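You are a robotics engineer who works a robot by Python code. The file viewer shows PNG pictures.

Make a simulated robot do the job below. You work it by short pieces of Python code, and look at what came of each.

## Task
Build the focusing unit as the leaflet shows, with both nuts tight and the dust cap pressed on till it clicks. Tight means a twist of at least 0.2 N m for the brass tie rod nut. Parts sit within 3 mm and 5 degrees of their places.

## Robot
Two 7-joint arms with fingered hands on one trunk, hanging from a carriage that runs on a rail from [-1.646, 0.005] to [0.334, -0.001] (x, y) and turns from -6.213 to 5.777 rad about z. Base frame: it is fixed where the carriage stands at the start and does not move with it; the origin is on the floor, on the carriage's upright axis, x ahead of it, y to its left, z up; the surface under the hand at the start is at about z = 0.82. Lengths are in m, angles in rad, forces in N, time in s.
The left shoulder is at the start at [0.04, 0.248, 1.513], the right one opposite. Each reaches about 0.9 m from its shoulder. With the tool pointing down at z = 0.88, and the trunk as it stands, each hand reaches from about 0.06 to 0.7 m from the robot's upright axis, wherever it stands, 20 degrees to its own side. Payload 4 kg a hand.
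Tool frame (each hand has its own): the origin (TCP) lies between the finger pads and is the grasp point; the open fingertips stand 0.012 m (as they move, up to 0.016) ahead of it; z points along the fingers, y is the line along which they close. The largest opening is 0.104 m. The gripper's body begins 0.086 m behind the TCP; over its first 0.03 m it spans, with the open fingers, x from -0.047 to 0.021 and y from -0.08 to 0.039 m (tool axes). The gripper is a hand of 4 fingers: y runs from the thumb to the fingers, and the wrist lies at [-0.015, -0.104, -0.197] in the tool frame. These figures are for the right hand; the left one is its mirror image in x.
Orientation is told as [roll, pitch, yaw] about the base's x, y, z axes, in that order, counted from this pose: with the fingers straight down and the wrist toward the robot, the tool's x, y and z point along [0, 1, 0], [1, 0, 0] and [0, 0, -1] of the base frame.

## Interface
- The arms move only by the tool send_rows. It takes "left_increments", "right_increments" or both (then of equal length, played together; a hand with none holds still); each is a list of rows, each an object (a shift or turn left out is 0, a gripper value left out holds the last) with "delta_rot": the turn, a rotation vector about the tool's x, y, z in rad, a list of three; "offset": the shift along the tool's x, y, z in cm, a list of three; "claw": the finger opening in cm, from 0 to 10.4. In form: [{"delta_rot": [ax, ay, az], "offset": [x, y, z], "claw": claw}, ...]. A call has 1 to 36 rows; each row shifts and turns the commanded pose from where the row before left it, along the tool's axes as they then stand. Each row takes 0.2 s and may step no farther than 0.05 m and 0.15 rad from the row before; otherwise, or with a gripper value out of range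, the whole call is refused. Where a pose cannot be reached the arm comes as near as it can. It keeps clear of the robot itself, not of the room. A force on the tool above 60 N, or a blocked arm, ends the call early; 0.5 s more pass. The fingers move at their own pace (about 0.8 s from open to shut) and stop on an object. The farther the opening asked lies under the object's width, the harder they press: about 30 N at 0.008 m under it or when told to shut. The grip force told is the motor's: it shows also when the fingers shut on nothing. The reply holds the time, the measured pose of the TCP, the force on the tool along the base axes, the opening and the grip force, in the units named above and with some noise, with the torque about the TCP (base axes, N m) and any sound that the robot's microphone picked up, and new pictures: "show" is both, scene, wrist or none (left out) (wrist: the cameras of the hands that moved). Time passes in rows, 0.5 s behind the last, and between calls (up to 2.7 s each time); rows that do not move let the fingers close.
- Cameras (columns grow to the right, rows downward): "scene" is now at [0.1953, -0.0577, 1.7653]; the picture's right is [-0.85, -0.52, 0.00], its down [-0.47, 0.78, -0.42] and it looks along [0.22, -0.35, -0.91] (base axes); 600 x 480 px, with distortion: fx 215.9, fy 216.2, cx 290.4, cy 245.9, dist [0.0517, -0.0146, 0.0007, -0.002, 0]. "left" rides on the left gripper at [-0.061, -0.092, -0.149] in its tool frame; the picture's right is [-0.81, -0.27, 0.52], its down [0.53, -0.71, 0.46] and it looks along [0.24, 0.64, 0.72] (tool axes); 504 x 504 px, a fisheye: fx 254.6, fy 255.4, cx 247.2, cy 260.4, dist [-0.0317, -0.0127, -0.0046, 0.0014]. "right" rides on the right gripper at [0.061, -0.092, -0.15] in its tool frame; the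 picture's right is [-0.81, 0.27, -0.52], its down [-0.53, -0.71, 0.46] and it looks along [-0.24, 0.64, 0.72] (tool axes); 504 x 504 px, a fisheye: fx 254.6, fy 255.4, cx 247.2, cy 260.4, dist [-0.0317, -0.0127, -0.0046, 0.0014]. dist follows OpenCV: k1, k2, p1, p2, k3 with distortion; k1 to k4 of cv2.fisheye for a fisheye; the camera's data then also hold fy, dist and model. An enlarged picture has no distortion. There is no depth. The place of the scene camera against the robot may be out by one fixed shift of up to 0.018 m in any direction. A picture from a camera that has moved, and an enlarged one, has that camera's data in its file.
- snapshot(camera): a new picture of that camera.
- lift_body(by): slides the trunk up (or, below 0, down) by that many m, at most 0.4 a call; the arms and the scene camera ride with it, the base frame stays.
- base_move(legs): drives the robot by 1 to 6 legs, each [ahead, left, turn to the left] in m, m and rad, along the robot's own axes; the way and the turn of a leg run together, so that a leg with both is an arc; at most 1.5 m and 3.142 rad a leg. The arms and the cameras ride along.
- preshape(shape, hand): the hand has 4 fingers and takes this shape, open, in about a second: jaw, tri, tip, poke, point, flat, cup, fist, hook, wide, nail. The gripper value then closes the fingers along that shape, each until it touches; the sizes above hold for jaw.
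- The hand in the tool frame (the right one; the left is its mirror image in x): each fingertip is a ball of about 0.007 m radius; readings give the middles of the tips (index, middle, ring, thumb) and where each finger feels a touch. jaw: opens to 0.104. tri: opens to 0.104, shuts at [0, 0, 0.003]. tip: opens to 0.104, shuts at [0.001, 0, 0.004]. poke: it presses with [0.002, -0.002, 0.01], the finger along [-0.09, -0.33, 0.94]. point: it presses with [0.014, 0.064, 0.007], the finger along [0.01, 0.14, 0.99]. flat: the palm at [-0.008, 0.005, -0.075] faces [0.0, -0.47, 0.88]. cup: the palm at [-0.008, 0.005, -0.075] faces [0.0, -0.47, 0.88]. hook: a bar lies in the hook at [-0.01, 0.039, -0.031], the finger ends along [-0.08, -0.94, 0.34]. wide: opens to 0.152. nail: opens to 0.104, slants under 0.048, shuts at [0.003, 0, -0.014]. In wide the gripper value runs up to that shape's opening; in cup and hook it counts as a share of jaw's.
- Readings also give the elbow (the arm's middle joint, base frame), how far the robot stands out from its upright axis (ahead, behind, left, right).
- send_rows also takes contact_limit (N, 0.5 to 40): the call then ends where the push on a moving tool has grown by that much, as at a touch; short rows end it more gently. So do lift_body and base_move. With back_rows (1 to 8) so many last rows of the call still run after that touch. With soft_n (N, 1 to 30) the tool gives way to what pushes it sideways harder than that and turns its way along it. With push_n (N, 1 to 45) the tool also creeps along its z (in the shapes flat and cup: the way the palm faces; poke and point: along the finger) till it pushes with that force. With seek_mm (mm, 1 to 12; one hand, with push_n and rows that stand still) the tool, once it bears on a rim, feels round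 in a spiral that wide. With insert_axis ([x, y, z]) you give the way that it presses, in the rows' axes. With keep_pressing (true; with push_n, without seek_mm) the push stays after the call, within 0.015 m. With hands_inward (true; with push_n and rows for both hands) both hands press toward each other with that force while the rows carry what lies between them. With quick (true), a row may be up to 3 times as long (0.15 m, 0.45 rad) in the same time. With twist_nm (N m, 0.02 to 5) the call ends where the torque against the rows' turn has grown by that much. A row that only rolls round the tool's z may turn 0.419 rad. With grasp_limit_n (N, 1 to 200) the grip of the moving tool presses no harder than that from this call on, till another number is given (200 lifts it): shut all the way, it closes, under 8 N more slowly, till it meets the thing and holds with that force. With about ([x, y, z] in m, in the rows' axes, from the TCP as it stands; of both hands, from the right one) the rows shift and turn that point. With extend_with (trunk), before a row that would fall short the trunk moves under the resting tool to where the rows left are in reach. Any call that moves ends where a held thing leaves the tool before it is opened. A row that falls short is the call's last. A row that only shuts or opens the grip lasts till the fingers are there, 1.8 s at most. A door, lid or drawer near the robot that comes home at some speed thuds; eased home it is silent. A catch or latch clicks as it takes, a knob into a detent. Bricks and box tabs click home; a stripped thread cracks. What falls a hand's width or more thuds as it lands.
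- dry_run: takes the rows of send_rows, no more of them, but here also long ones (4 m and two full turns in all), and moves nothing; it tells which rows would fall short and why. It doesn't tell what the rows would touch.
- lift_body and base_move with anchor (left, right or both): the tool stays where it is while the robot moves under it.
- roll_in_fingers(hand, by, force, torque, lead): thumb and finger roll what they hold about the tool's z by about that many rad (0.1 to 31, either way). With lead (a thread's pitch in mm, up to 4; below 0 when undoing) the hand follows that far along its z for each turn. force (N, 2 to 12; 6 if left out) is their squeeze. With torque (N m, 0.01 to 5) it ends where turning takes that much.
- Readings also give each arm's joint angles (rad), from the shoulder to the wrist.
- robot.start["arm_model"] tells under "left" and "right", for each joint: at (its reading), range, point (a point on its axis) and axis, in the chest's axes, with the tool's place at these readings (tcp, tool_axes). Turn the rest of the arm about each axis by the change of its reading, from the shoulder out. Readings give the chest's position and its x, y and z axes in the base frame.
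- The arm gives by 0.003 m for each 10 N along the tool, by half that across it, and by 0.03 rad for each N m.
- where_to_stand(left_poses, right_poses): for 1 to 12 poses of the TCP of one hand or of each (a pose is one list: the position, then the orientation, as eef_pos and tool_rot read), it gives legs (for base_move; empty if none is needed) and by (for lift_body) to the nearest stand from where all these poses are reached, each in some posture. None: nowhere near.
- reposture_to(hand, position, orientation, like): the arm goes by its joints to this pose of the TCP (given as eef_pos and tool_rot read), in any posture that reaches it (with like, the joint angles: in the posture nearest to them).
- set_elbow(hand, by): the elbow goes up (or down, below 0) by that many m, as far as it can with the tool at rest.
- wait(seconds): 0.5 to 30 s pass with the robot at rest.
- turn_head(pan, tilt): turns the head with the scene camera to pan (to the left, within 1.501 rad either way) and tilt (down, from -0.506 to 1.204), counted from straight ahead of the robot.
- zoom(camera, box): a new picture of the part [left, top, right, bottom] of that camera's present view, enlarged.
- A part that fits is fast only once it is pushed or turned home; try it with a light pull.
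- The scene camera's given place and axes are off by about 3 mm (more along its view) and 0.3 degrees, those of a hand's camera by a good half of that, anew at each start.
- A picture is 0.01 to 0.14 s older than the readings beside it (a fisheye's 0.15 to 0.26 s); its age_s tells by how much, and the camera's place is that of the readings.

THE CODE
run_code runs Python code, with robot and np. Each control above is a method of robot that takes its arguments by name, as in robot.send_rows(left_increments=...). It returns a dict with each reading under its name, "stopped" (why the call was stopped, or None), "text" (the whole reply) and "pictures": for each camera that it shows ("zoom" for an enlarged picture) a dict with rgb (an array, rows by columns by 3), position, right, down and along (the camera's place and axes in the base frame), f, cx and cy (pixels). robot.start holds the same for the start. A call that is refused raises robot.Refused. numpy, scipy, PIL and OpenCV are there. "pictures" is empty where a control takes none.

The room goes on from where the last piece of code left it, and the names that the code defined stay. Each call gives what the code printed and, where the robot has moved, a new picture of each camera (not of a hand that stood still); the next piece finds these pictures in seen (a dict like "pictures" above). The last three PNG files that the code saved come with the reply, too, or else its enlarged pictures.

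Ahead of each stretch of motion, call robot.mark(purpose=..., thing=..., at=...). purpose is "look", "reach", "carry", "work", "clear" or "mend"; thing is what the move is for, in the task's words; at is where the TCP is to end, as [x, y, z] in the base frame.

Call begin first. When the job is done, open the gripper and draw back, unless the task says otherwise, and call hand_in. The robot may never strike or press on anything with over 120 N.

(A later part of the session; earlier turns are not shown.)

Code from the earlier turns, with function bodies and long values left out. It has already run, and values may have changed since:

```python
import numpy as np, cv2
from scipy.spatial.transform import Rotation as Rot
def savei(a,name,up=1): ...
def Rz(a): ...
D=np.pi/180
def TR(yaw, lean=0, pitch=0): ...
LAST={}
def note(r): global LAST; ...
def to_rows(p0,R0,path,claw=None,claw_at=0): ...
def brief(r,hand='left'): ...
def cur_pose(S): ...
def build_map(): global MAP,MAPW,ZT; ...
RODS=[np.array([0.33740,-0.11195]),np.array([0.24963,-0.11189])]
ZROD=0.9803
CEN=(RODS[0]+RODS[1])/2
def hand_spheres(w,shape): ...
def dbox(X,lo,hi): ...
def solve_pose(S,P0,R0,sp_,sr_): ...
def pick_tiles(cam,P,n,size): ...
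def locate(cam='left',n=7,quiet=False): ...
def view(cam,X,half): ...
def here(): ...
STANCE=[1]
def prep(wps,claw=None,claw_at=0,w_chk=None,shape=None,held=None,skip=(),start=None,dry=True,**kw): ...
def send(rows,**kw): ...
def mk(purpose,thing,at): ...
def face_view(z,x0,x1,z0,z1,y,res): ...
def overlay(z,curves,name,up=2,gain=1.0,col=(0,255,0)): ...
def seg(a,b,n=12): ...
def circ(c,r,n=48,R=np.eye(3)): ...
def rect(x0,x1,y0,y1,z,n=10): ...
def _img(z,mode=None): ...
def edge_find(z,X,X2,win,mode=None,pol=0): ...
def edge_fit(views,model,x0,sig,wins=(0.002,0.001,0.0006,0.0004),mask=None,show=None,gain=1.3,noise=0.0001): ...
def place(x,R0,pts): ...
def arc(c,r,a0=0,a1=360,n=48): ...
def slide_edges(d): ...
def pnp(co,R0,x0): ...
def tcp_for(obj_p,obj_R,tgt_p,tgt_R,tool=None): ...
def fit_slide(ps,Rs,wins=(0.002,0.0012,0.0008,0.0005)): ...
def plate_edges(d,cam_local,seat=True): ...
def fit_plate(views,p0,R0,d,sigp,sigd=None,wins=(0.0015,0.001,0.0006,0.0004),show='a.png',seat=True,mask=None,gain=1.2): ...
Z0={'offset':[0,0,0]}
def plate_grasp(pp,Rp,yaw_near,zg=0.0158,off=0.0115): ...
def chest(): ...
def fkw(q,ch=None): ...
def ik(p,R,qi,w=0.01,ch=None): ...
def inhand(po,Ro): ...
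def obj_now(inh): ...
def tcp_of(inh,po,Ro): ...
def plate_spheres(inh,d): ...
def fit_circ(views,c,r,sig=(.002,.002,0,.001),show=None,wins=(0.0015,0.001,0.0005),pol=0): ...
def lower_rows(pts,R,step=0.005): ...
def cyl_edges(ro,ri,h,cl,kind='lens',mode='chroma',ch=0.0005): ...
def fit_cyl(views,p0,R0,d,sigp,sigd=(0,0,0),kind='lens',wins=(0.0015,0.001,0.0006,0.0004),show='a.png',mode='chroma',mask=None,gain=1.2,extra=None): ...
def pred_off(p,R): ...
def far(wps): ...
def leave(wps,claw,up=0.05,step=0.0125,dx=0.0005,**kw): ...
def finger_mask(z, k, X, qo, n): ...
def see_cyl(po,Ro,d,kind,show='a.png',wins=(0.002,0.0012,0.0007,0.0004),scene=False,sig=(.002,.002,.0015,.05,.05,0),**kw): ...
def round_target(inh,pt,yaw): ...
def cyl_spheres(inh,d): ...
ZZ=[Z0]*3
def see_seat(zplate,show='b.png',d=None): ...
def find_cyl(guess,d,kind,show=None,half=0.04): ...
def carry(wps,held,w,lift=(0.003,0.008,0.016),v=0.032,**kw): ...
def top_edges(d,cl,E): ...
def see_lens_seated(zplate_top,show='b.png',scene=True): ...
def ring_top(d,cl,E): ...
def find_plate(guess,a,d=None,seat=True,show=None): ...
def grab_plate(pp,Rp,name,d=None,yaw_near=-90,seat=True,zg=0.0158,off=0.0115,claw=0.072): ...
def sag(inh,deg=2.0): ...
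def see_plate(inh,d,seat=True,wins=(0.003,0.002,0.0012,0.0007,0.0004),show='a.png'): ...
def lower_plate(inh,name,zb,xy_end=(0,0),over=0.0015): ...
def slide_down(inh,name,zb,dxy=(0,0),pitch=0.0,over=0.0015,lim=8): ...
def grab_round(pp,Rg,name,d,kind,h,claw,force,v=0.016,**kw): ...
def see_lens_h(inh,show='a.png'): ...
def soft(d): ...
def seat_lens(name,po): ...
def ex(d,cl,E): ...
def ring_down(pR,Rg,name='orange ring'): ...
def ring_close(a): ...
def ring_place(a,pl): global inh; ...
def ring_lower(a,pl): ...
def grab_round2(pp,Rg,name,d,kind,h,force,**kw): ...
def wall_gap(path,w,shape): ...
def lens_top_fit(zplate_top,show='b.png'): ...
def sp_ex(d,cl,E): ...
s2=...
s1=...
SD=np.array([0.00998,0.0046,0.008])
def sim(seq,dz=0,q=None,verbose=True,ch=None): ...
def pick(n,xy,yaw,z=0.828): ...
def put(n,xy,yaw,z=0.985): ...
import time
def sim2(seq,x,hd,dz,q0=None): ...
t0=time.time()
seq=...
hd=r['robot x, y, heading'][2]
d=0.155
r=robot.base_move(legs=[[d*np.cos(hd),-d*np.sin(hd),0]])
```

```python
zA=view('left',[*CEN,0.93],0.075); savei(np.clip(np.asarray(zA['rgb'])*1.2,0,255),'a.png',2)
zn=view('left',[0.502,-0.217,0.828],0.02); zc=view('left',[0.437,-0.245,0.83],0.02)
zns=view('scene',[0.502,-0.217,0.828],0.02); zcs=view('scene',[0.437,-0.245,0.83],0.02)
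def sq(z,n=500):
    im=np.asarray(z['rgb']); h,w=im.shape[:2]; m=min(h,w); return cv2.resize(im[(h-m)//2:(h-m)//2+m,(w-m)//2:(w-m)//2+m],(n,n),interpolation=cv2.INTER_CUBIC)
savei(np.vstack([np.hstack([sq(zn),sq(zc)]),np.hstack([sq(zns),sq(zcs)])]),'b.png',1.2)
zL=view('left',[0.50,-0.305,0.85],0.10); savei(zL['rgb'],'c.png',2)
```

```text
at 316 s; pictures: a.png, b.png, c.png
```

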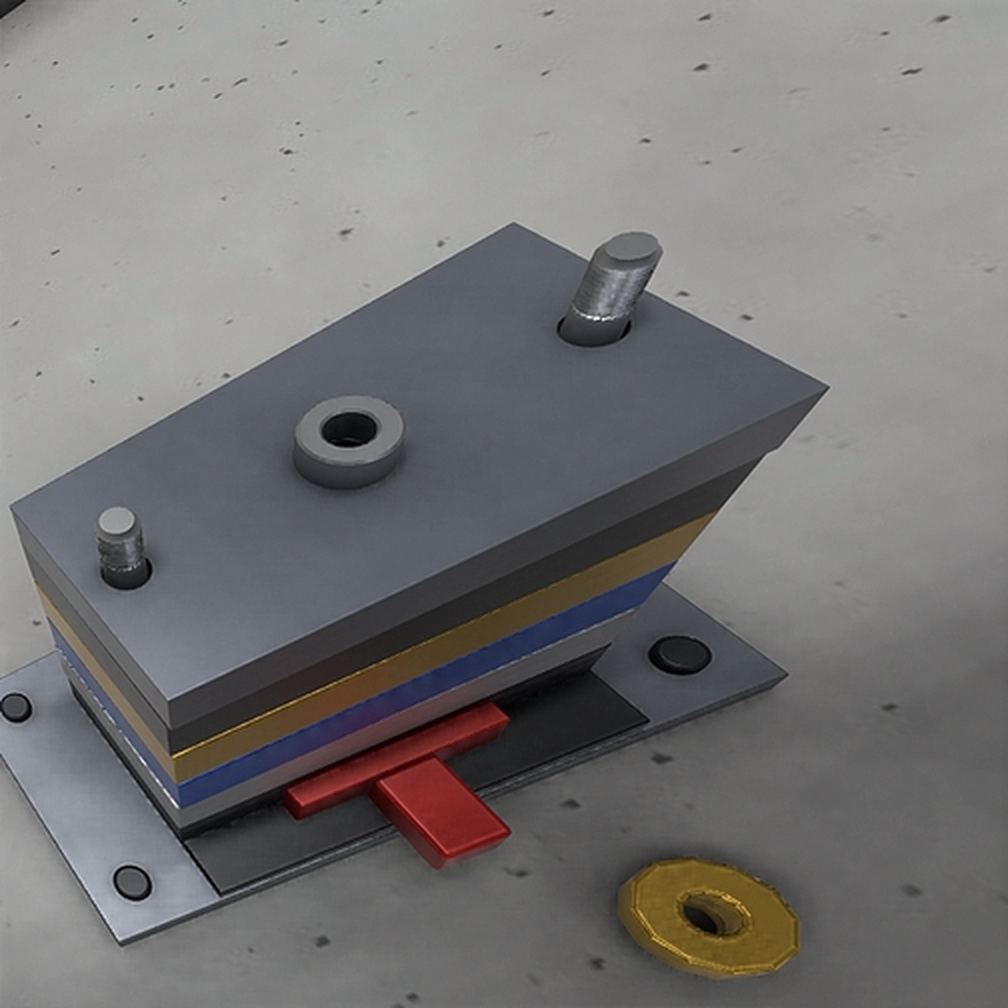

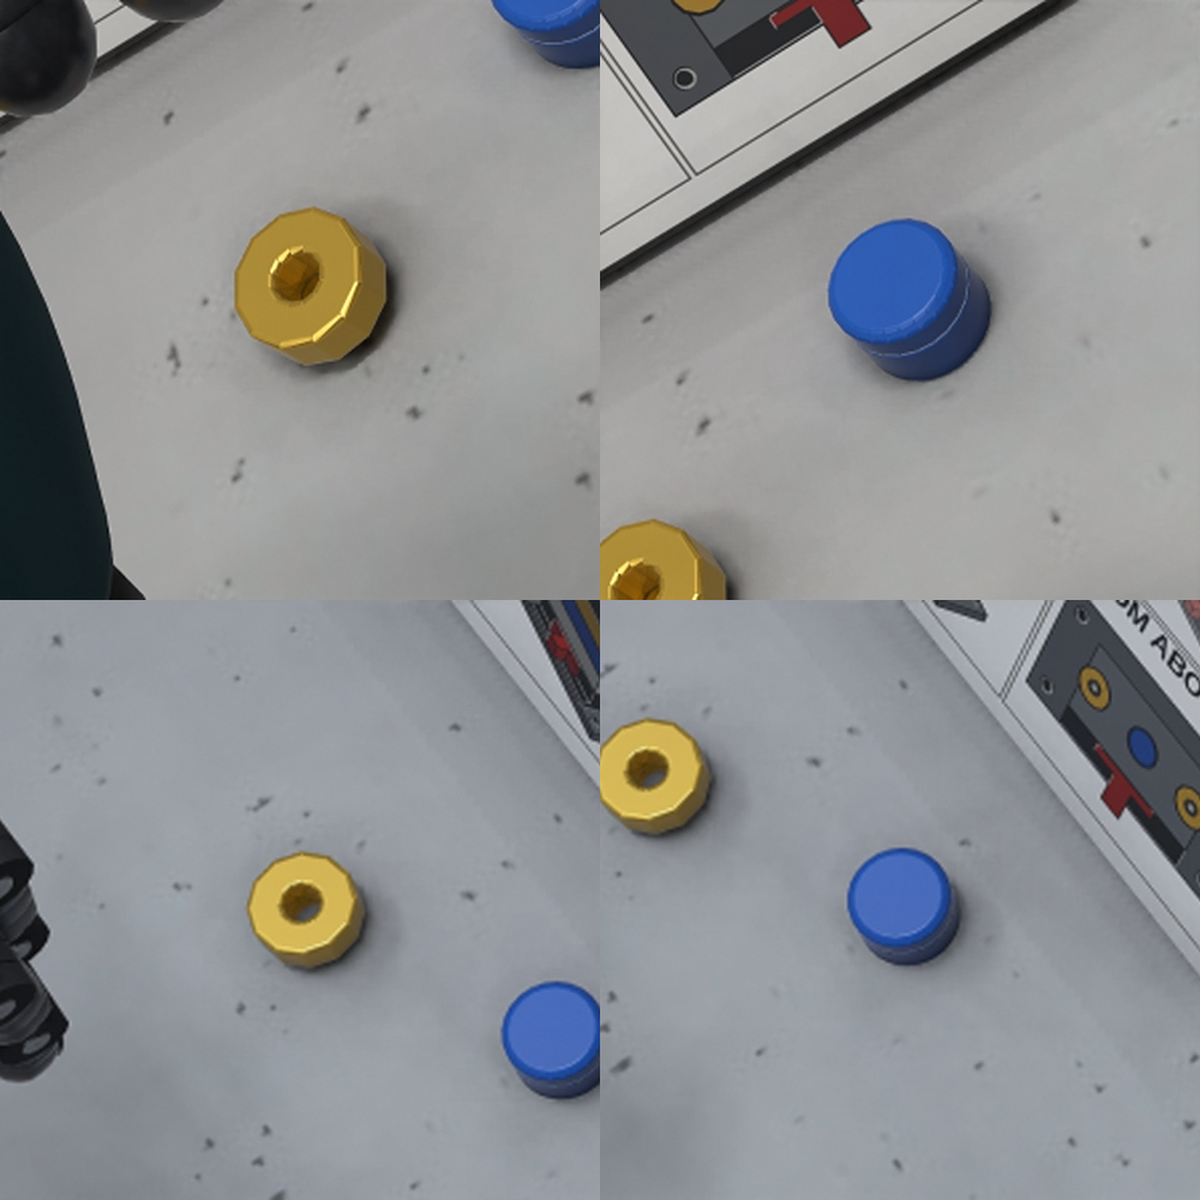

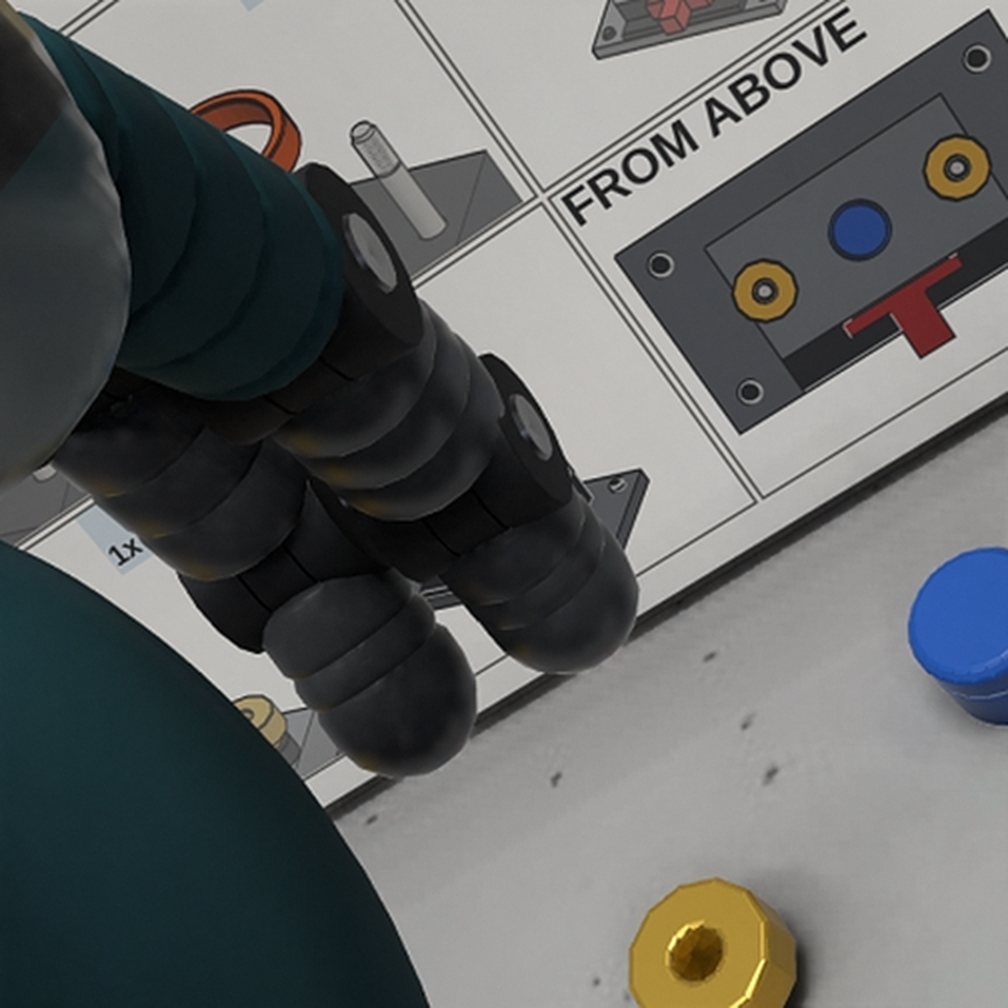

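```python
def cap_edges(d,cl,E):
    ro,_,h=d; az=np.arctan2(cl[1],cl[0])/D; el=np.arctan2(cl[2]-h,np.hypot(cl[0],cl[1])); rr=0.002
    e0=(arc([0,0,h-rr+rr*np.cos(el)],ro-rr+rr*np.sin(el),az+125,az+235,26),'chroma',0)
    return [e0]+list(E[1:4])
g=np.array([0.437,-0.245,ZT]); zc=view('left',g+[0,0,0.009],0.02); zcs=view('scene',g+[0,0,0.009],0.02)
pC,_,CD=fit_cyl([zc,zcs],g,np.eye(3),[0.012,0.008,0.018],[.004,.004,0,0,0,0],sigd=(.001,0,.002),wins=(0.004,0.003,0.002,0.001,0.0006,0.0004),show='a.png',extra=cap_edges)
def nut_model(x,cl,mode='chroma',ch=0.0007):
    # x: pos(3) rotvec(3) r_corner, top z, head bottom z, phase, hole r ; edges in the nut's own frame
    rc,zt,zb,ph,rh=x[6:11]; az=np.arctan2(cl[1],cl[0]); E=[]
    for k in range(12):
        a0=ph+k*np.pi/6; a1=a0+np.pi/6; am=a0+np.pi/12; c=np.cos(am-az); lim=rc/np.hypot(cl[0],cl[1])
        P=lambda a,z,r_=rc-ch*0.25:[r_*np.cos(a),r_*np.sin(a),z]
        if c<lim-0.25: z=zt-ch*0.7
        elif c>lim+0.25: z=zb+ch*0.7
        else: z=None
        A,B=(np.array(P(a0,z)),np.array(P(a1,z))) if z is not None else (None,None)
        if z is not None: E.append((np.array([A+(B-A)*t for t in (0.2,0.4,0.6,0.8)]),mode,0))
    return E
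def fit_nut(V,p0,R0,nd,sigp,signd,wins=(0.002,0.0012,0.0007,0.0004),show='b.png',mask=None):
    cl=[R0.T@(z['position']-p0) for z in V]; x0=np.r_[p0,0,0,0,nd]; sel=[]
    def edges(x,k):
        rc,zt,zb,ph,rh=x[6:11]; ch=0.0007; az=np.arctan2(cl[k][1],cl[k][0]); lim=rc/np.hypot(cl[k][0],cl[k][1]); E=[]
        for j in range(12):
            c=np.cos(nd[3]+j*np.pi/6+np.pi/12-az)
            if abs(c-min(lim,2))<0.2: continue
            z=zt-ch*0.7 if c<lim else zb+ch*0.7; a0=ph+j*np.pi/6; r_=rc-ch*0.25
            A=np.array([r_*np.cos(a0),r_*np.sin(a0),z]); B=np.array([r_*np.cos(a0+np.pi/6),r_*np.sin(a0+np.pi/6),z])
            E.append((np.array([A+(B-A)*t for t in (0.15,0.33,0.5,0.67,0.85)]),'chroma',0))
        return [(place(x,R0,e),m,pl) for e,m,pl in E]
    x,sd=edge_fit(V,edges,x0,np.r_[sigp,signd],wins=wins,show=show,mask=mask,gain=1.3)
    R=Rot.from_rotvec(x[3:6]).as_matrix()@R0
    print('nut',np.round(x[:3]*1000,2),'tilt',np.round(R[:2,2]/D,2),'sd',np.round(sd[:5]*1000,2),'dims',np.round(x[6:9]*1000,2),'phase',round(x[9]/D,1)); return x[:3],R,x[6:]
g=np.array([0.502,-0.217,ZT]); zn=view('left',g+[0,0,0.009],0.02); zns=view('scene',g+[0,0,0.009],0.02)
ND=np.array([0.0125,0.0152,0.004,0.0,0.004])
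for ph in (0,15):
    nd=ND.copy(); nd[3]=ph*D
    n2,_,nd=fit_nut([zn,zns],g,np.eye(3),nd,[.004,.004,0,0,0,0],[.001,.001,.003,.3,0],wins=(0.004,0.003,0.002,0.0012,0.0007,0.0004),show='b.png')
```

```text
fit: n 110 median mm 0.033 inl 1.0
lens [ 435.63 -244.53  820.56] axis tilt deg [0. 0.] sd [0.03 0.04 0.   0.   0.  ] dims [11.86  8.   17.39]
fit: n 70 median mm 0.016 inl 1.0
nut [ 498.54 -216.73  820.56] tilt [0. 0.] sd [0.04 0.04 0.   0.   0.  ] dims [12.96 14.94  4.56] phase -3.2
fit: n 65 median mm 0.016 inl 1.0
nut [ 498.56 -216.71  820.56] tilt [0. 0.] sd [0.05 0.05 0.   0.   0.  ] dims [12.92 15.    4.46] phase 26.5
at 316 s; pictures: a.png, b.png
```

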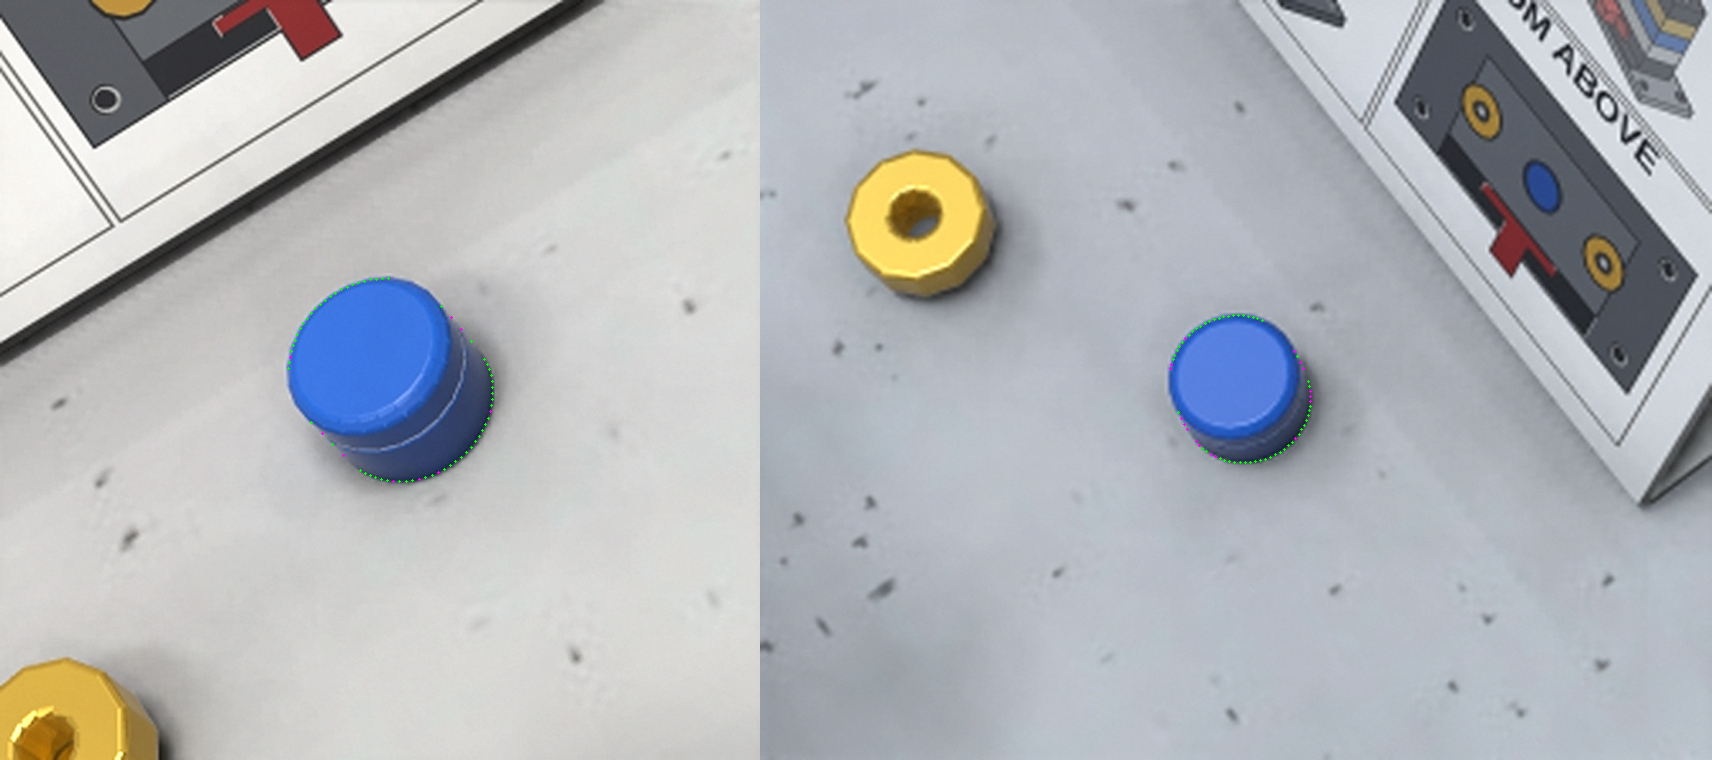

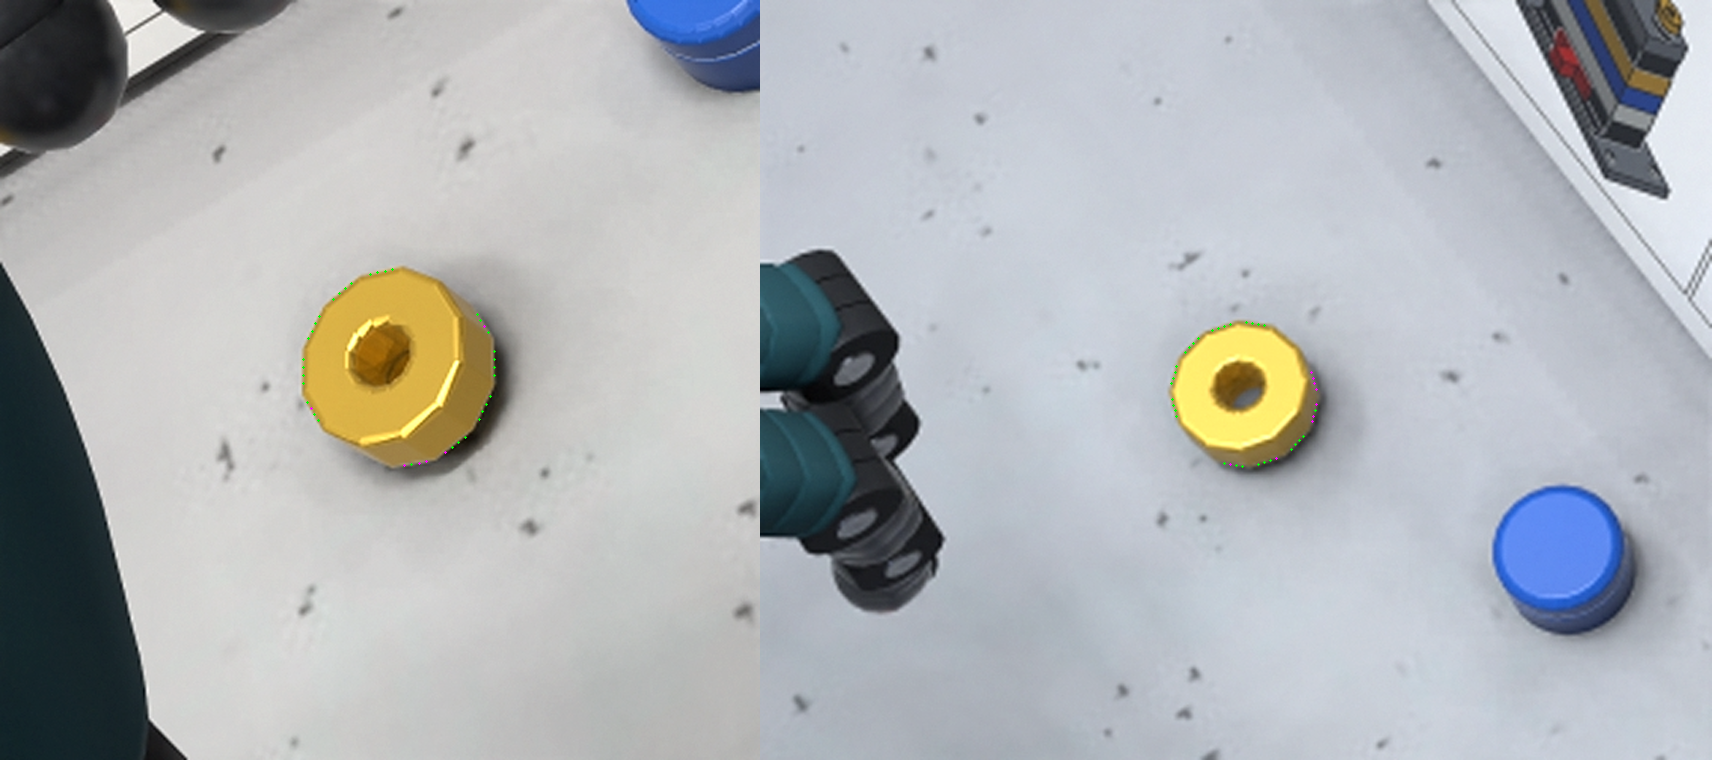

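```python
ND=np.array([0.01294,0.01497,0.0045,-3.3*D,0.004])
zl=view('left',s1+[0,0,0.004],0.02)
s1,_,_=fit_cyl([zl],s1,np.eye(3),SD,[.003,.003,0,0,0,0],kind='lens',mode=None,wins=(0.002,0.001,0.0006,0.0004),show=None,extra=lambda d,cl,E:E[:4])
Rg=TR(-90); pg=np.r_[s1[:2],ZT+0.025]
mk('reach','spacer',np.r_[s1[:2],ZT])
r=robot.preshape(shape='nail',hand='left'); note(r); brief(r)
rows=prep([(pg+[0.004,-0.006,0.06],Rg),(pg,Rg)],claw=0.031,v=0.036)
r=send(rows+ZZ); locate()
zl=view('left',s1+[0,0,0.012],0.045); savei(np.clip(np.asarray(zl['rgb'])*1.3,0,255),'a.png',1.7)
```

```text
fit: n 71 median mm 0.084 inl 1.0
lens [405.06 -30.65 820.56] axis tilt deg [0. 0.] sd [0.04 0.02 0.   0.   0.  ] dims [9.98 4.6  8.  ]
t 317.3 stopped: None | pos [ 448.3 -109.6 1003.2] rpy [  0.17   0.23 -88.18] F [0.6, 0.4, 0.3] T [0.03, -0.02, 0.01] w 0.096 g 0.1
   q [-0.698, 1.655, -0.942, 2.238, -0.97, -0.915, 2.346] elbow [0.6295, -0.0296, 1.504] chest z 1.5156
    left_fingertips: [[-0.0002, 0.0563, 0.003], [0.0085, -0.005, -0.0431], [0.0256, -0.0066, -0.056], [0.0, -0.0588, 0.0024]]
rows 7 clear {'table': (np.float64(15.0), 7.0, 29)} every row is in reach
t 320.1 stopped: None | pos [405.5 -32.  843.1] rpy [  0.11   0.   -90.01] F [-0.1, -0.5, -0.7] T [0.02, 0.04, -0.04] w 0.0317 g 0.1
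   q [-0.637, 1.058, -1.004, 1.676, -1.29, -0.77, 2.33] elbow [0.5694, 0.077, 1.3612] chest z 1.5156
    left_mean force: [-0.42, -0.05, -0.3]
    left_fingertips: [[-0.0018, 0.0233, -0.0146], [0.0082, -0.0049, -0.048], [0.0253, -0.0074, -0.0547], [-0.002, -0.0238, -0.0151]]
    left joints allow a turn about the tool's z of: [1.396, -3.665]
locate: n 44 of 50 rms 0.059 sd [0.07 0.04 0.04 0.14 0.18 0.16] 
   TCP in map [406.06 -33.61 844.51] rpy [  0.17   0.   -90.07] map-reading [ 0.56 -1.61  1.41] [ 0.1 -0.9 -0.9]
at 320 s; pictures: scene, left, a.png
```

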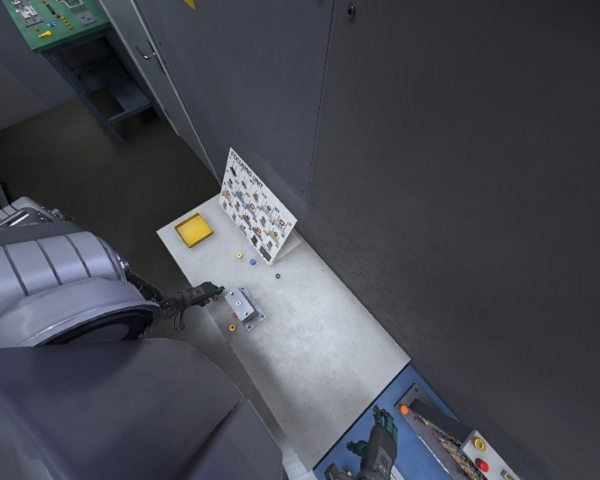

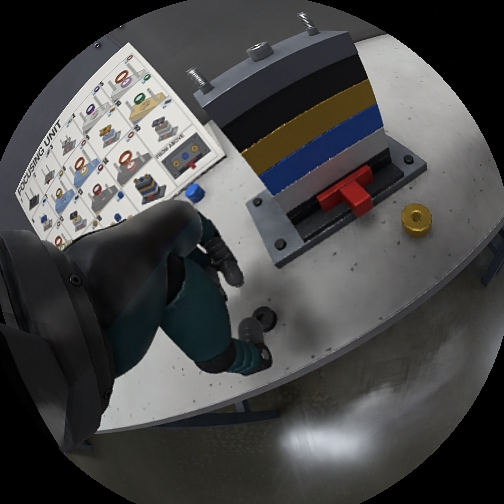

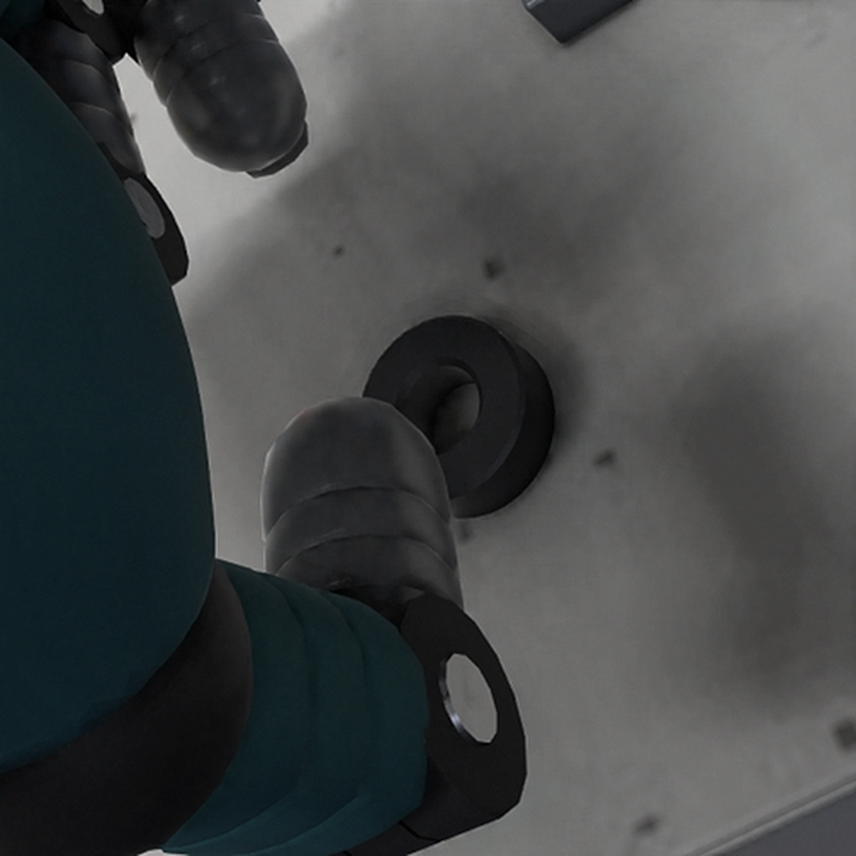

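```python
def tips():
    t=np.array(LAST['left_fingertips']); return t[0],t[3],(t[0]+t[3])/2
def sp_fit(p0,R0=np.eye(3),sig=(.002,.002,0,0,0,0),wins=(0.002,0.001,0.0006,0.0004),show='a.png',inner=False):
    zl=view('left',p0+[0,0,0.004],0.018)
    def ex(d,cl,E):
        az=np.arctan2(cl[1],cl[0])/D
        return [(arc([0,0,d[2]-0.0003],d[0]-0.0001,az+150,az+275,24),None,0),(arc([0,0,0.0003],d[0]-0.0001,az-10,az+80,20),None,0)]
    return zl
MID=np.array([-0.0022,-0.0002,-0.0148])
def nail_pose(xy,zmid,Rg): return np.r_[xy[:2],zmid]-Rg@MID
pg=nail_pose(s1,ZT+0.0115,Rg); p,R=here(); print(np.round((pg-p)*1000,1)); pm=np.r_[p[:2]+soft(pg-p)[:2],pg[2]]
r=send(lower_rows([(pm+[0,0,0.008],0.007),(pm,0.004)],Rg)+ZZ); locate()
p,R=here(); print('mid - spacer',np.round((p+R@MID-s1)*1000,2))
zl=view('left',s1+[0,0,0.006],0.03); overlay(zl,[arc(s1+[0,0,0.008],SD[0],n=40),arc(s1,SD[0],n=40)],'a.png',gain=1.8)
```

```text
[  1.2   2.8 -27.3]
t 322.0 stopped: None | pos [406.8 -30.6 817.3] rpy [  0.11   0.   -90.01] F [-1.2, 0.6, 0.0] T [-0.01, 0.0, 0.0] w 0.0317 g 0.0
   q [-0.6, 0.983, -1.012, 1.559, -1.351, -0.737, 2.384] elbow [0.557, 0.0805, 1.3378] chest z 1.5156
    left_mean force: [0.25, 0.03, -0.21]
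    left_fingertips: [[-0.0018, 0.0233, -0.0146], [0.0082, -0.0049, -0.048], [0.0253, -0.0074, -0.0547], [-0.002, -0.0238, -0.0151]]
    left joints allow a turn about the tool's z of: [1.92, -3.665]
locate: n 21 of 23 rms 0.061 sd [0.11 0.25 0.16 1.66 0.41 0.32] 
   TCP in map [407.23 -30.52 818.23] rpy [  0.18  -0.   -90.04] map-reading [0.43 0.08 0.93] [-0.1 -1.1 -0.5]
mid - spacer [-0.08  0.33 12.47]
at 322 s; pictures: scene, left, a.png
```

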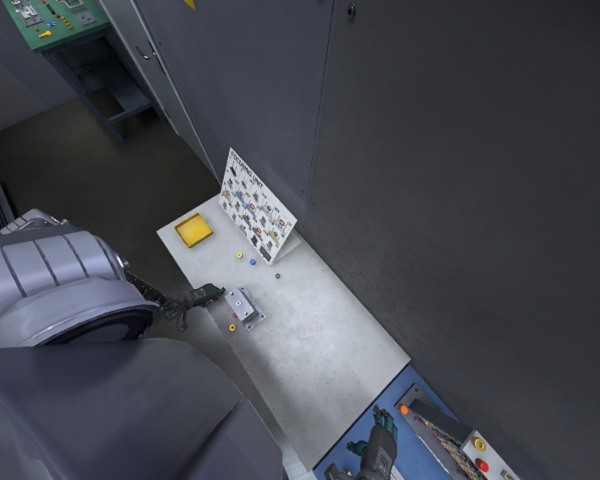

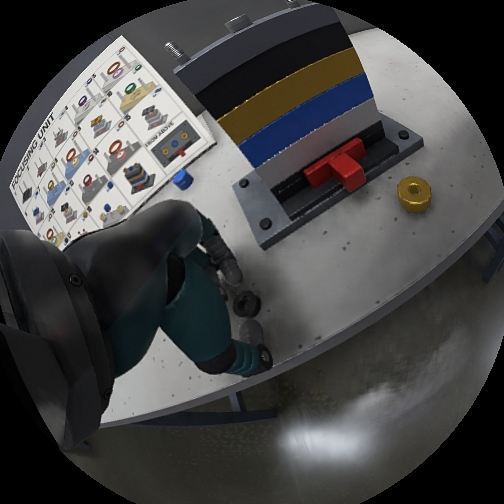

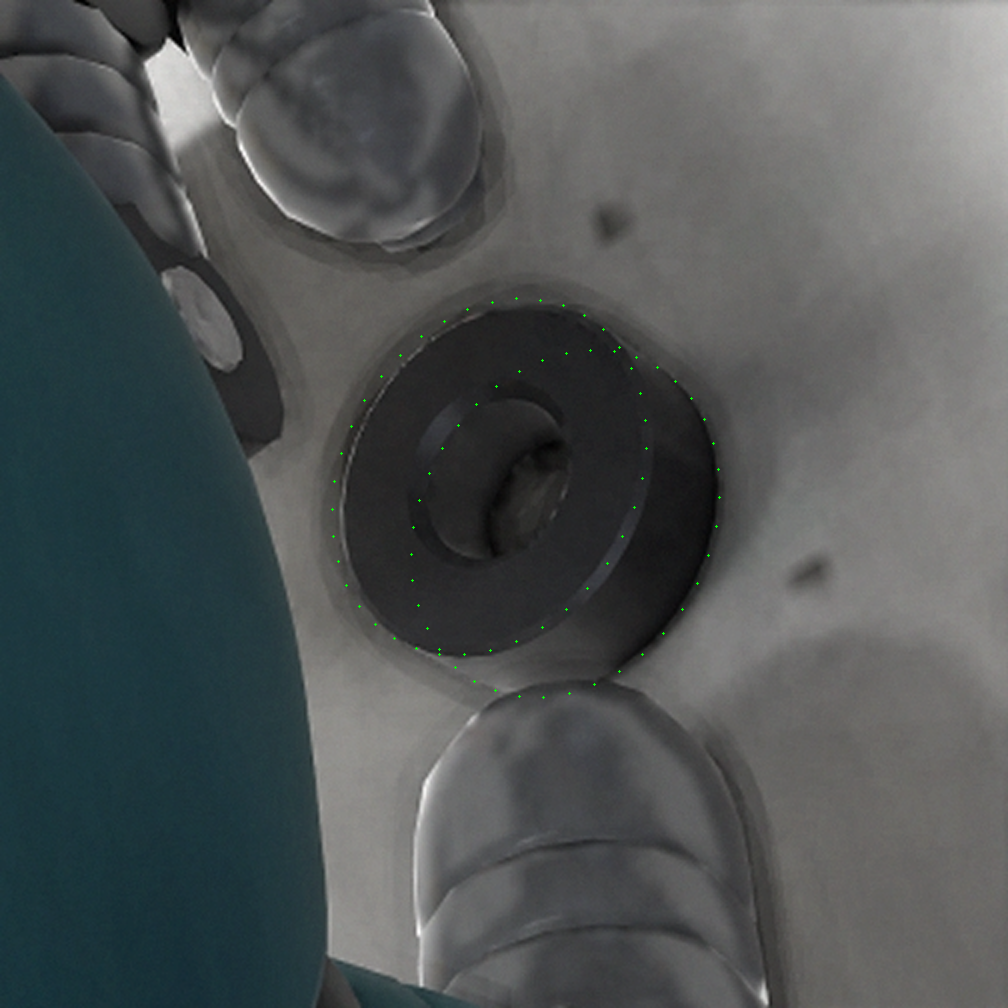

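```python
r=send([Z0]*6,push_n=3); 
r=send([{'claw':0.0},Z0,Z0],push_n=3,grasp_limit_n=5); locate()
p,R=here(); print('mid - spacer',np.round((p+R@tips()[2]-s1)*1000,2))
zl=view('left',s1+[0,0,0.006],0.025); overlay(zl,[arc(s1+[0,0,0.008],SD[0],n=40),arc(s1,SD[0],n=40)],'a.png',gain=1.8)
```

```text
t 323.5 stopped: None | pos [406.9 -29.4 813.2] rpy [ 1.10e-01 -6.00e-02 -8.99e+01] F [1.6, -0.7, 2.2] T [-0.05, 0.0, -0.01] w 0.0318 g 0.0
   q [-0.593, 0.97, -1.016, 1.538, -1.363, -0.731, 2.396] elbow [0.5545, 0.0831, 1.3386] chest z 1.5156
    left_mean force: [-0.05, -0.29, 0.14]
    left_fingertips: [[-0.0018, 0.0233, -0.0146], [0.0082, -0.0049, -0.048], [0.0253, -0.0074, -0.0547], [-0.002, -0.0238, -0.0151]]
    left_touch: [[-0.0059, 0.0199, -0.0068], -, -, -]
    left joints allow a turn about the tool's z of: [1.92, -3.665]
t 325.3 stopped: None | pos [406.9 -29.  813.2] rpy [-1.100e-01 -6.000e-02 -9.001e+01] F [1.0, -0.1, 3.3] T [-0.06, 0.02, 0.05] w 0.0143 g 4.9
   q [-0.593, 0.97, -1.016, 1.536, -1.37, -0.73, 2.407] elbow [0.5545, 0.0831, 1.3386] chest z 1.5156
    left_mean force: [0.36, -0.01, 3.02]
    left_fingertips: [[-0.0027, 0.0131, -0.0139], [0.0091, -0.0034, -0.055], [0.025, -0.0071, -0.0627], [-0.0022, -0.0158, -0.0151]]
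    left_touch: [[-0.0022, 0.0097, -0.0101], -, -, [-0.0028, -0.0102, -0.0147]]
    left joints allow a turn about the tool's z of: [1.92, -3.665]
locate: n 34 of 36 rms 0.07 sd [0.09 0.06 0.07 0.18 0.29 0.26] 
   TCP in map [407.49 -29.83 814.01] rpy [-1.000e-01 -8.000e-02 -8.999e+01] map-reading [ 0.59 -0.83  0.81] [-0.4 -0.2  0.3]
mid - spacer [0.01 2.19 7.96]
at 325 s; pictures: scene, left, a.png
```

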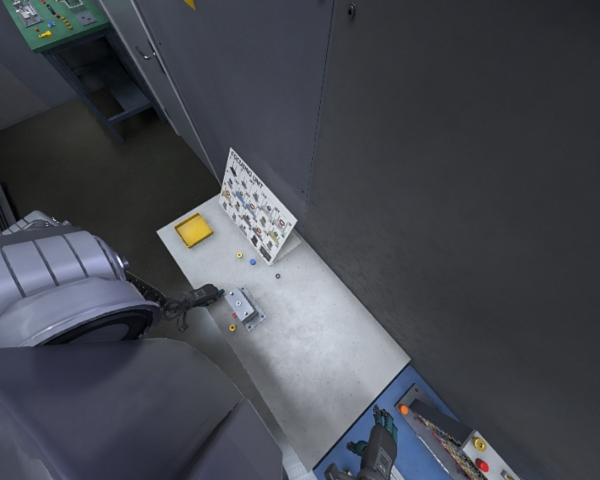

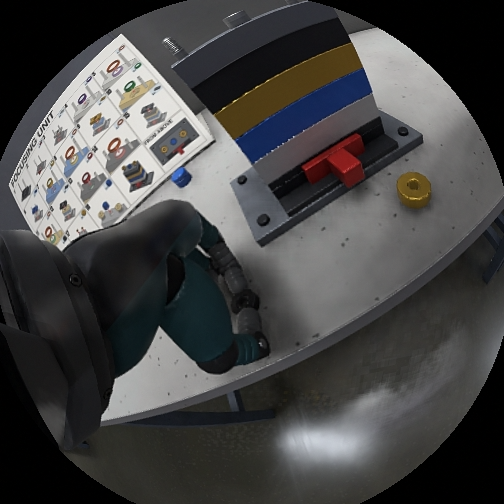

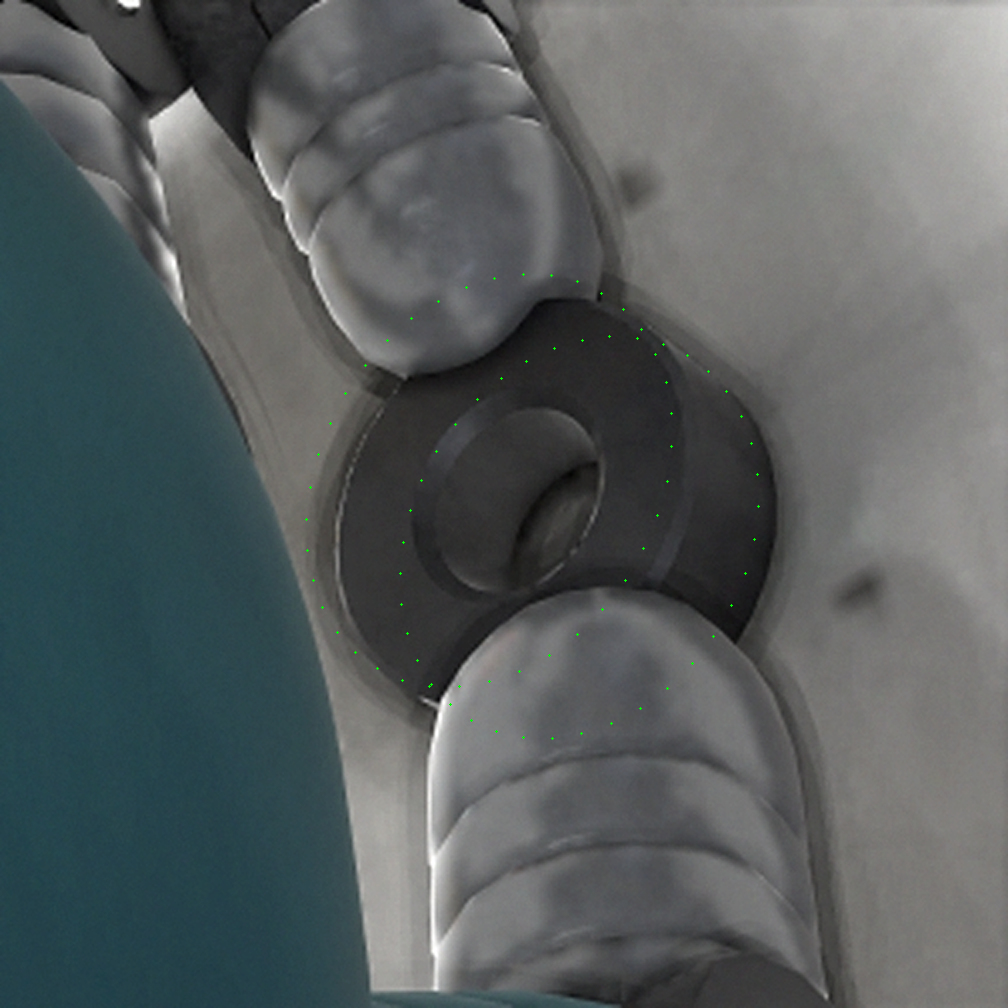

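```python
def see_sp(po,Ro,sig=(.002,.002,.0003,.1,.1,0),wins=(0.002,0.0012,0.0007,0.0004),show='a.png',d=None,sigd=(0,0,0)):
    d=SD if d is None else d; p,R=here(); zl=view('left',po+Ro@[0,0,0.004],0.018)
    ax=Ro.T@R[:,0]; a0=np.arctan2(ax[1],ax[0])/D   # tool +x in the spacer's frame
    def ex(dd,cl,E):
        az=np.arctan2(cl[1],cl[0])/D
        return [(arc([0,0,dd[2]-0.0004],dd[0],a0-55,a0+30,22),None,0),(arc([0,0,0.0004],dd[0],a0+150,a0+230,20),None,0),
                (arc([0,0,dd[2]-0.0005],dd[1],az-60,az+80,18),None,0),(arc([0,0,dd[2]-0.0004],dd[0],a0+130,a0+215,14),None,0)]
    return fit_cyl([zl],po,Ro,d,list(sig),sigd=sigd,kind='lens',mode=None,wins=wins,show=show,extra=ex,gain=2.2)
g=np.r_[s1[:2]+[0,0.0018],ZT]
a,b,dd=see_sp(g,np.eye(3),sig=(.002,.002,0,0,0,0),sigd=(.0002,.0003,.0007),show='b.png'); inh=inhand(a,b); print('in hand',np.round(inh[0]*1000,2)); SD=dd
p,R=here(); mk('carry','spacer',[*RODS[0],0.96])
r=send(to_rows(p,R,[(p+[0,0,h],R) for h in (0.003,0.009,0.017)])+ZZ); locate()
a,b=obj_now(inh); a,b,_=see_sp(a,b); inh=inhand(a,b); print('in hand',np.round(inh[0]*1000,2))
```

```text
fit: n 60 median mm 0.033 inl 0.95
lens [404.11 -29.13 820.56] axis tilt deg [0. 0.] sd [0.06 0.09 0.   0.   0.  ] dims [9.79 4.41 7.86]
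in hand [-3.39 -0.69 -6.54]
t 326.8 stopped: None | pos [406.2 -29.1 828.3] rpy [-1.100e-01  6.000e-02 -9.001e+01] F [-0.7, 0.0, -0.1] T [-0.02, -0.03, 0.01] w 0.014 g 4.8
   q [-0.621, 1.014, -1.007, 1.607, -1.333, -0.749, 2.37] elbow [0.5621, 0.0848, 1.3468] chest z 1.5156
    left_mean force: [0.05, -0.24, -0.03]
    left_fingertips: [[-0.003, 0.0133, -0.0139], [0.0089, -0.0034, -0.0574], [0.0245, -0.0043, -0.0637], [-0.0022, -0.0158, -0.0151]]
    left_touch: [[-0.0013, 0.0096, -0.0122], -, -, [-0.0024, -0.0093, -0.0133]]
    left joints allow a turn about the tool's z of: [1.92, -3.665]
locate: n 37 of 38 rms 0.065 sd [0.1  0.05 0.06 0.15 0.32 0.23] 
   TCP in map [406.64 -29.94 829.74] rpy [-7.000e-02 -0.000e+00 -8.997e+01] map-reading [ 0.44 -0.84  1.44] [-1.1 -0.7  0.7]
fit: n 63 median mm 0.035 inl 0.97
lens [403.21 -28.86 836.6 ] axis tilt deg [-0.13 -2.31] sd [ 0.22  0.38  0.48 10.78  7.46] dims [9.79 4.41 7.86]
in hand [-3.43 -1.08 -6.86]
at 327 s; pictures: scene, left, b.png, a.png
```

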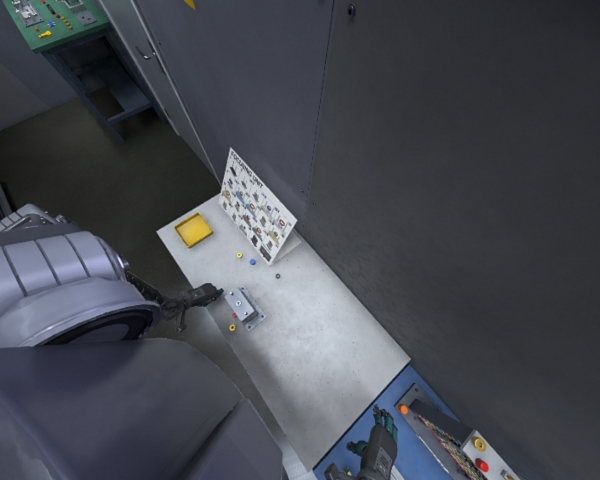

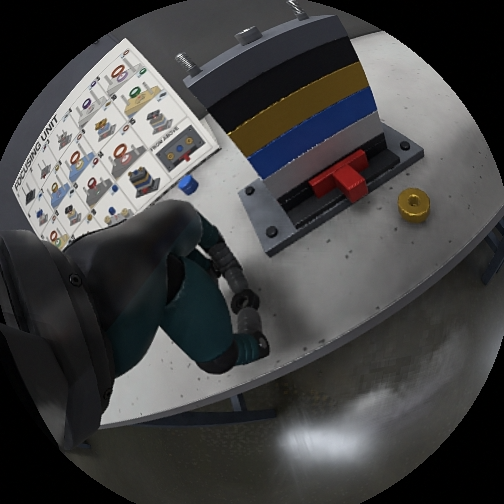

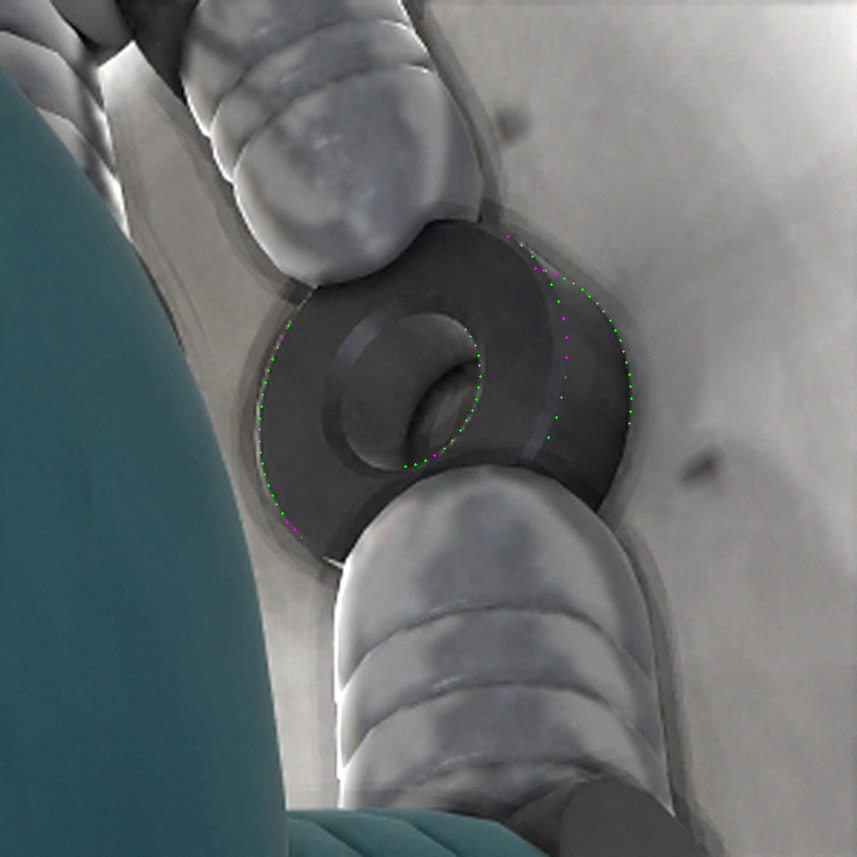

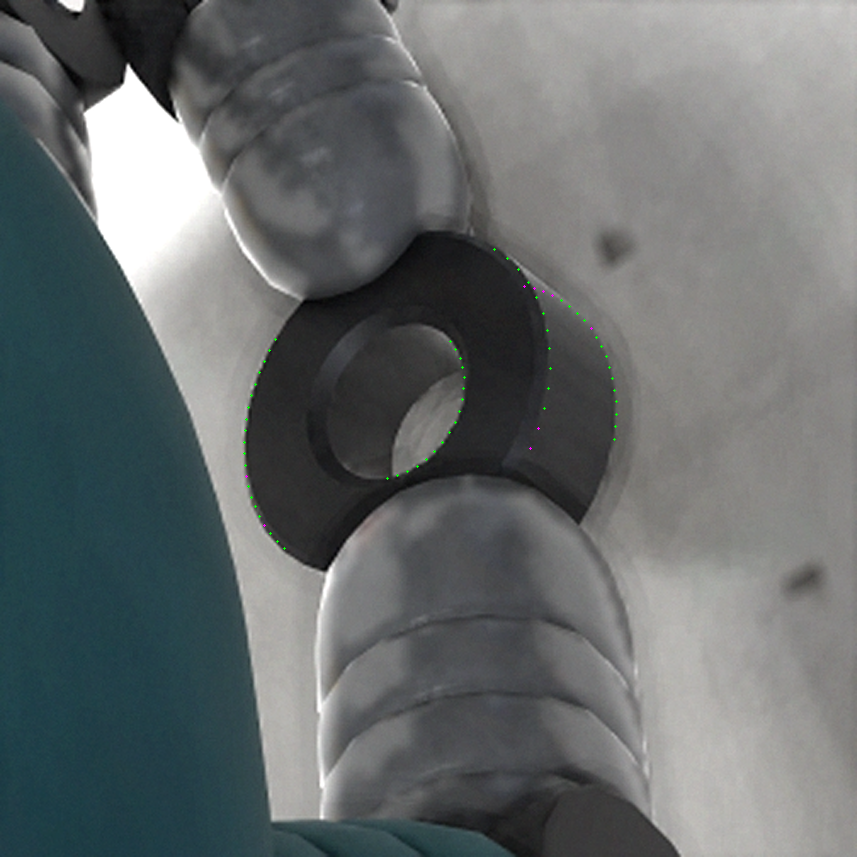

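```python
_hs=hand_spheres
def hand_spheres(w,shape):
    C,Rr=_hs(w,shape)
    if shape=='nail' and w<0.05:
        C=C.copy(); h=w/2+0.0075
        C[25]=[-0.002,-h,-0.0148]; C[24]=[-0.002,-h-0.018,-0.028]; C[29]=[-0.002,h,-0.0145]; C[28]=[-0.002,h+0.016,-0.027]; C[27]=[-0.002,h+0.022,-0.048]
    return C,Rr
inh=(inh[0],inhand(a,np.eye(3))[1])
pT,RT=round_target(inh,np.r_[RODS[0],ZROD+0.006],-90); held=(inh[0]+np.array([[0,0,-0.004]]),np.array([0.009]))
wps=[(np.array([0,0,0.07]),None),(np.r_[0.385,-0.052,pT[2]+0.006],RT),(pT+[0,0,0.008],RT),(pT,RT)]
rows=carry(wps,held,0.016,lift=(0.008,),v=0.028,blend=0.03)
mk('carry','spacer',pT); r=send(rows); locate()
a,b=obj_now(inh); a,b,_=see_sp(a,b); inh=inhand(a,b); print('in hand',np.round(inh[0]*1000,2),'spacer - rod tip',np.round((a-np.r_[RODS[0],ZROD])*1000,2))
```

```text
rows 14 {'rodA': (np.float64(-2.3), 11.0, 36), 'stack': (np.float64(22.3), 11.0, 36), 'table': (np.float64(11.0), 0.0, 36)} every row is in reach
t 329.7 stopped: None | pos [ 340.8 -110.9  978.6] rpy [-1.100e-01  6.000e-02 -9.001e+01] F [0.5, -0.1, 0.3] T [0.01, 0.04, -0.02] w 0.0143 g 4.4
   q [-0.679, 1.295, -0.904, 2.26, -0.853, -0.946, 1.887] elbow [0.6107, 0.041, 1.4166] chest z 1.5156
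    left_mean force: [-0.14, -0.29, -0.2]
    left_fingertips: [[-0.0028, 0.0141, -0.014], [0.0089, -0.0034, -0.0574], [0.0245, -0.0043, -0.0637], [-0.0022, -0.0158, -0.0151]]
    left_touch: [[-0.0014, 0.0083, -0.0119], -, -, [-0.003, -0.0106, -0.0141]]
    left joints allow a turn about the tool's z of: [1.047, -2.618]
locate: n 175 of 235 rms 0.06 sd [0.04 0.04 0.03 0.1  0.07 0.06] 
   TCP in map [ 342.09 -112.41  978.54] rpy [-6.000e-02 -1.000e-02 -8.998e+01] map-reading [ 1.29 -1.51 -0.06] [-1.3 -1.   0.6]
fit: n 64 median mm 0.037 inl 0.98
lens [ 338.67 -110.52  986.33] axis tilt deg [ 0.02 -2.22] sd [0.18 0.28 0.38 8.38 6.62] dims [9.79 4.41 7.86]
in hand [-3.43 -1.88 -7.79] spacer - rod tip [1.27 1.43 6.03]
at 330 s; pictures: scene, left, a.png
```

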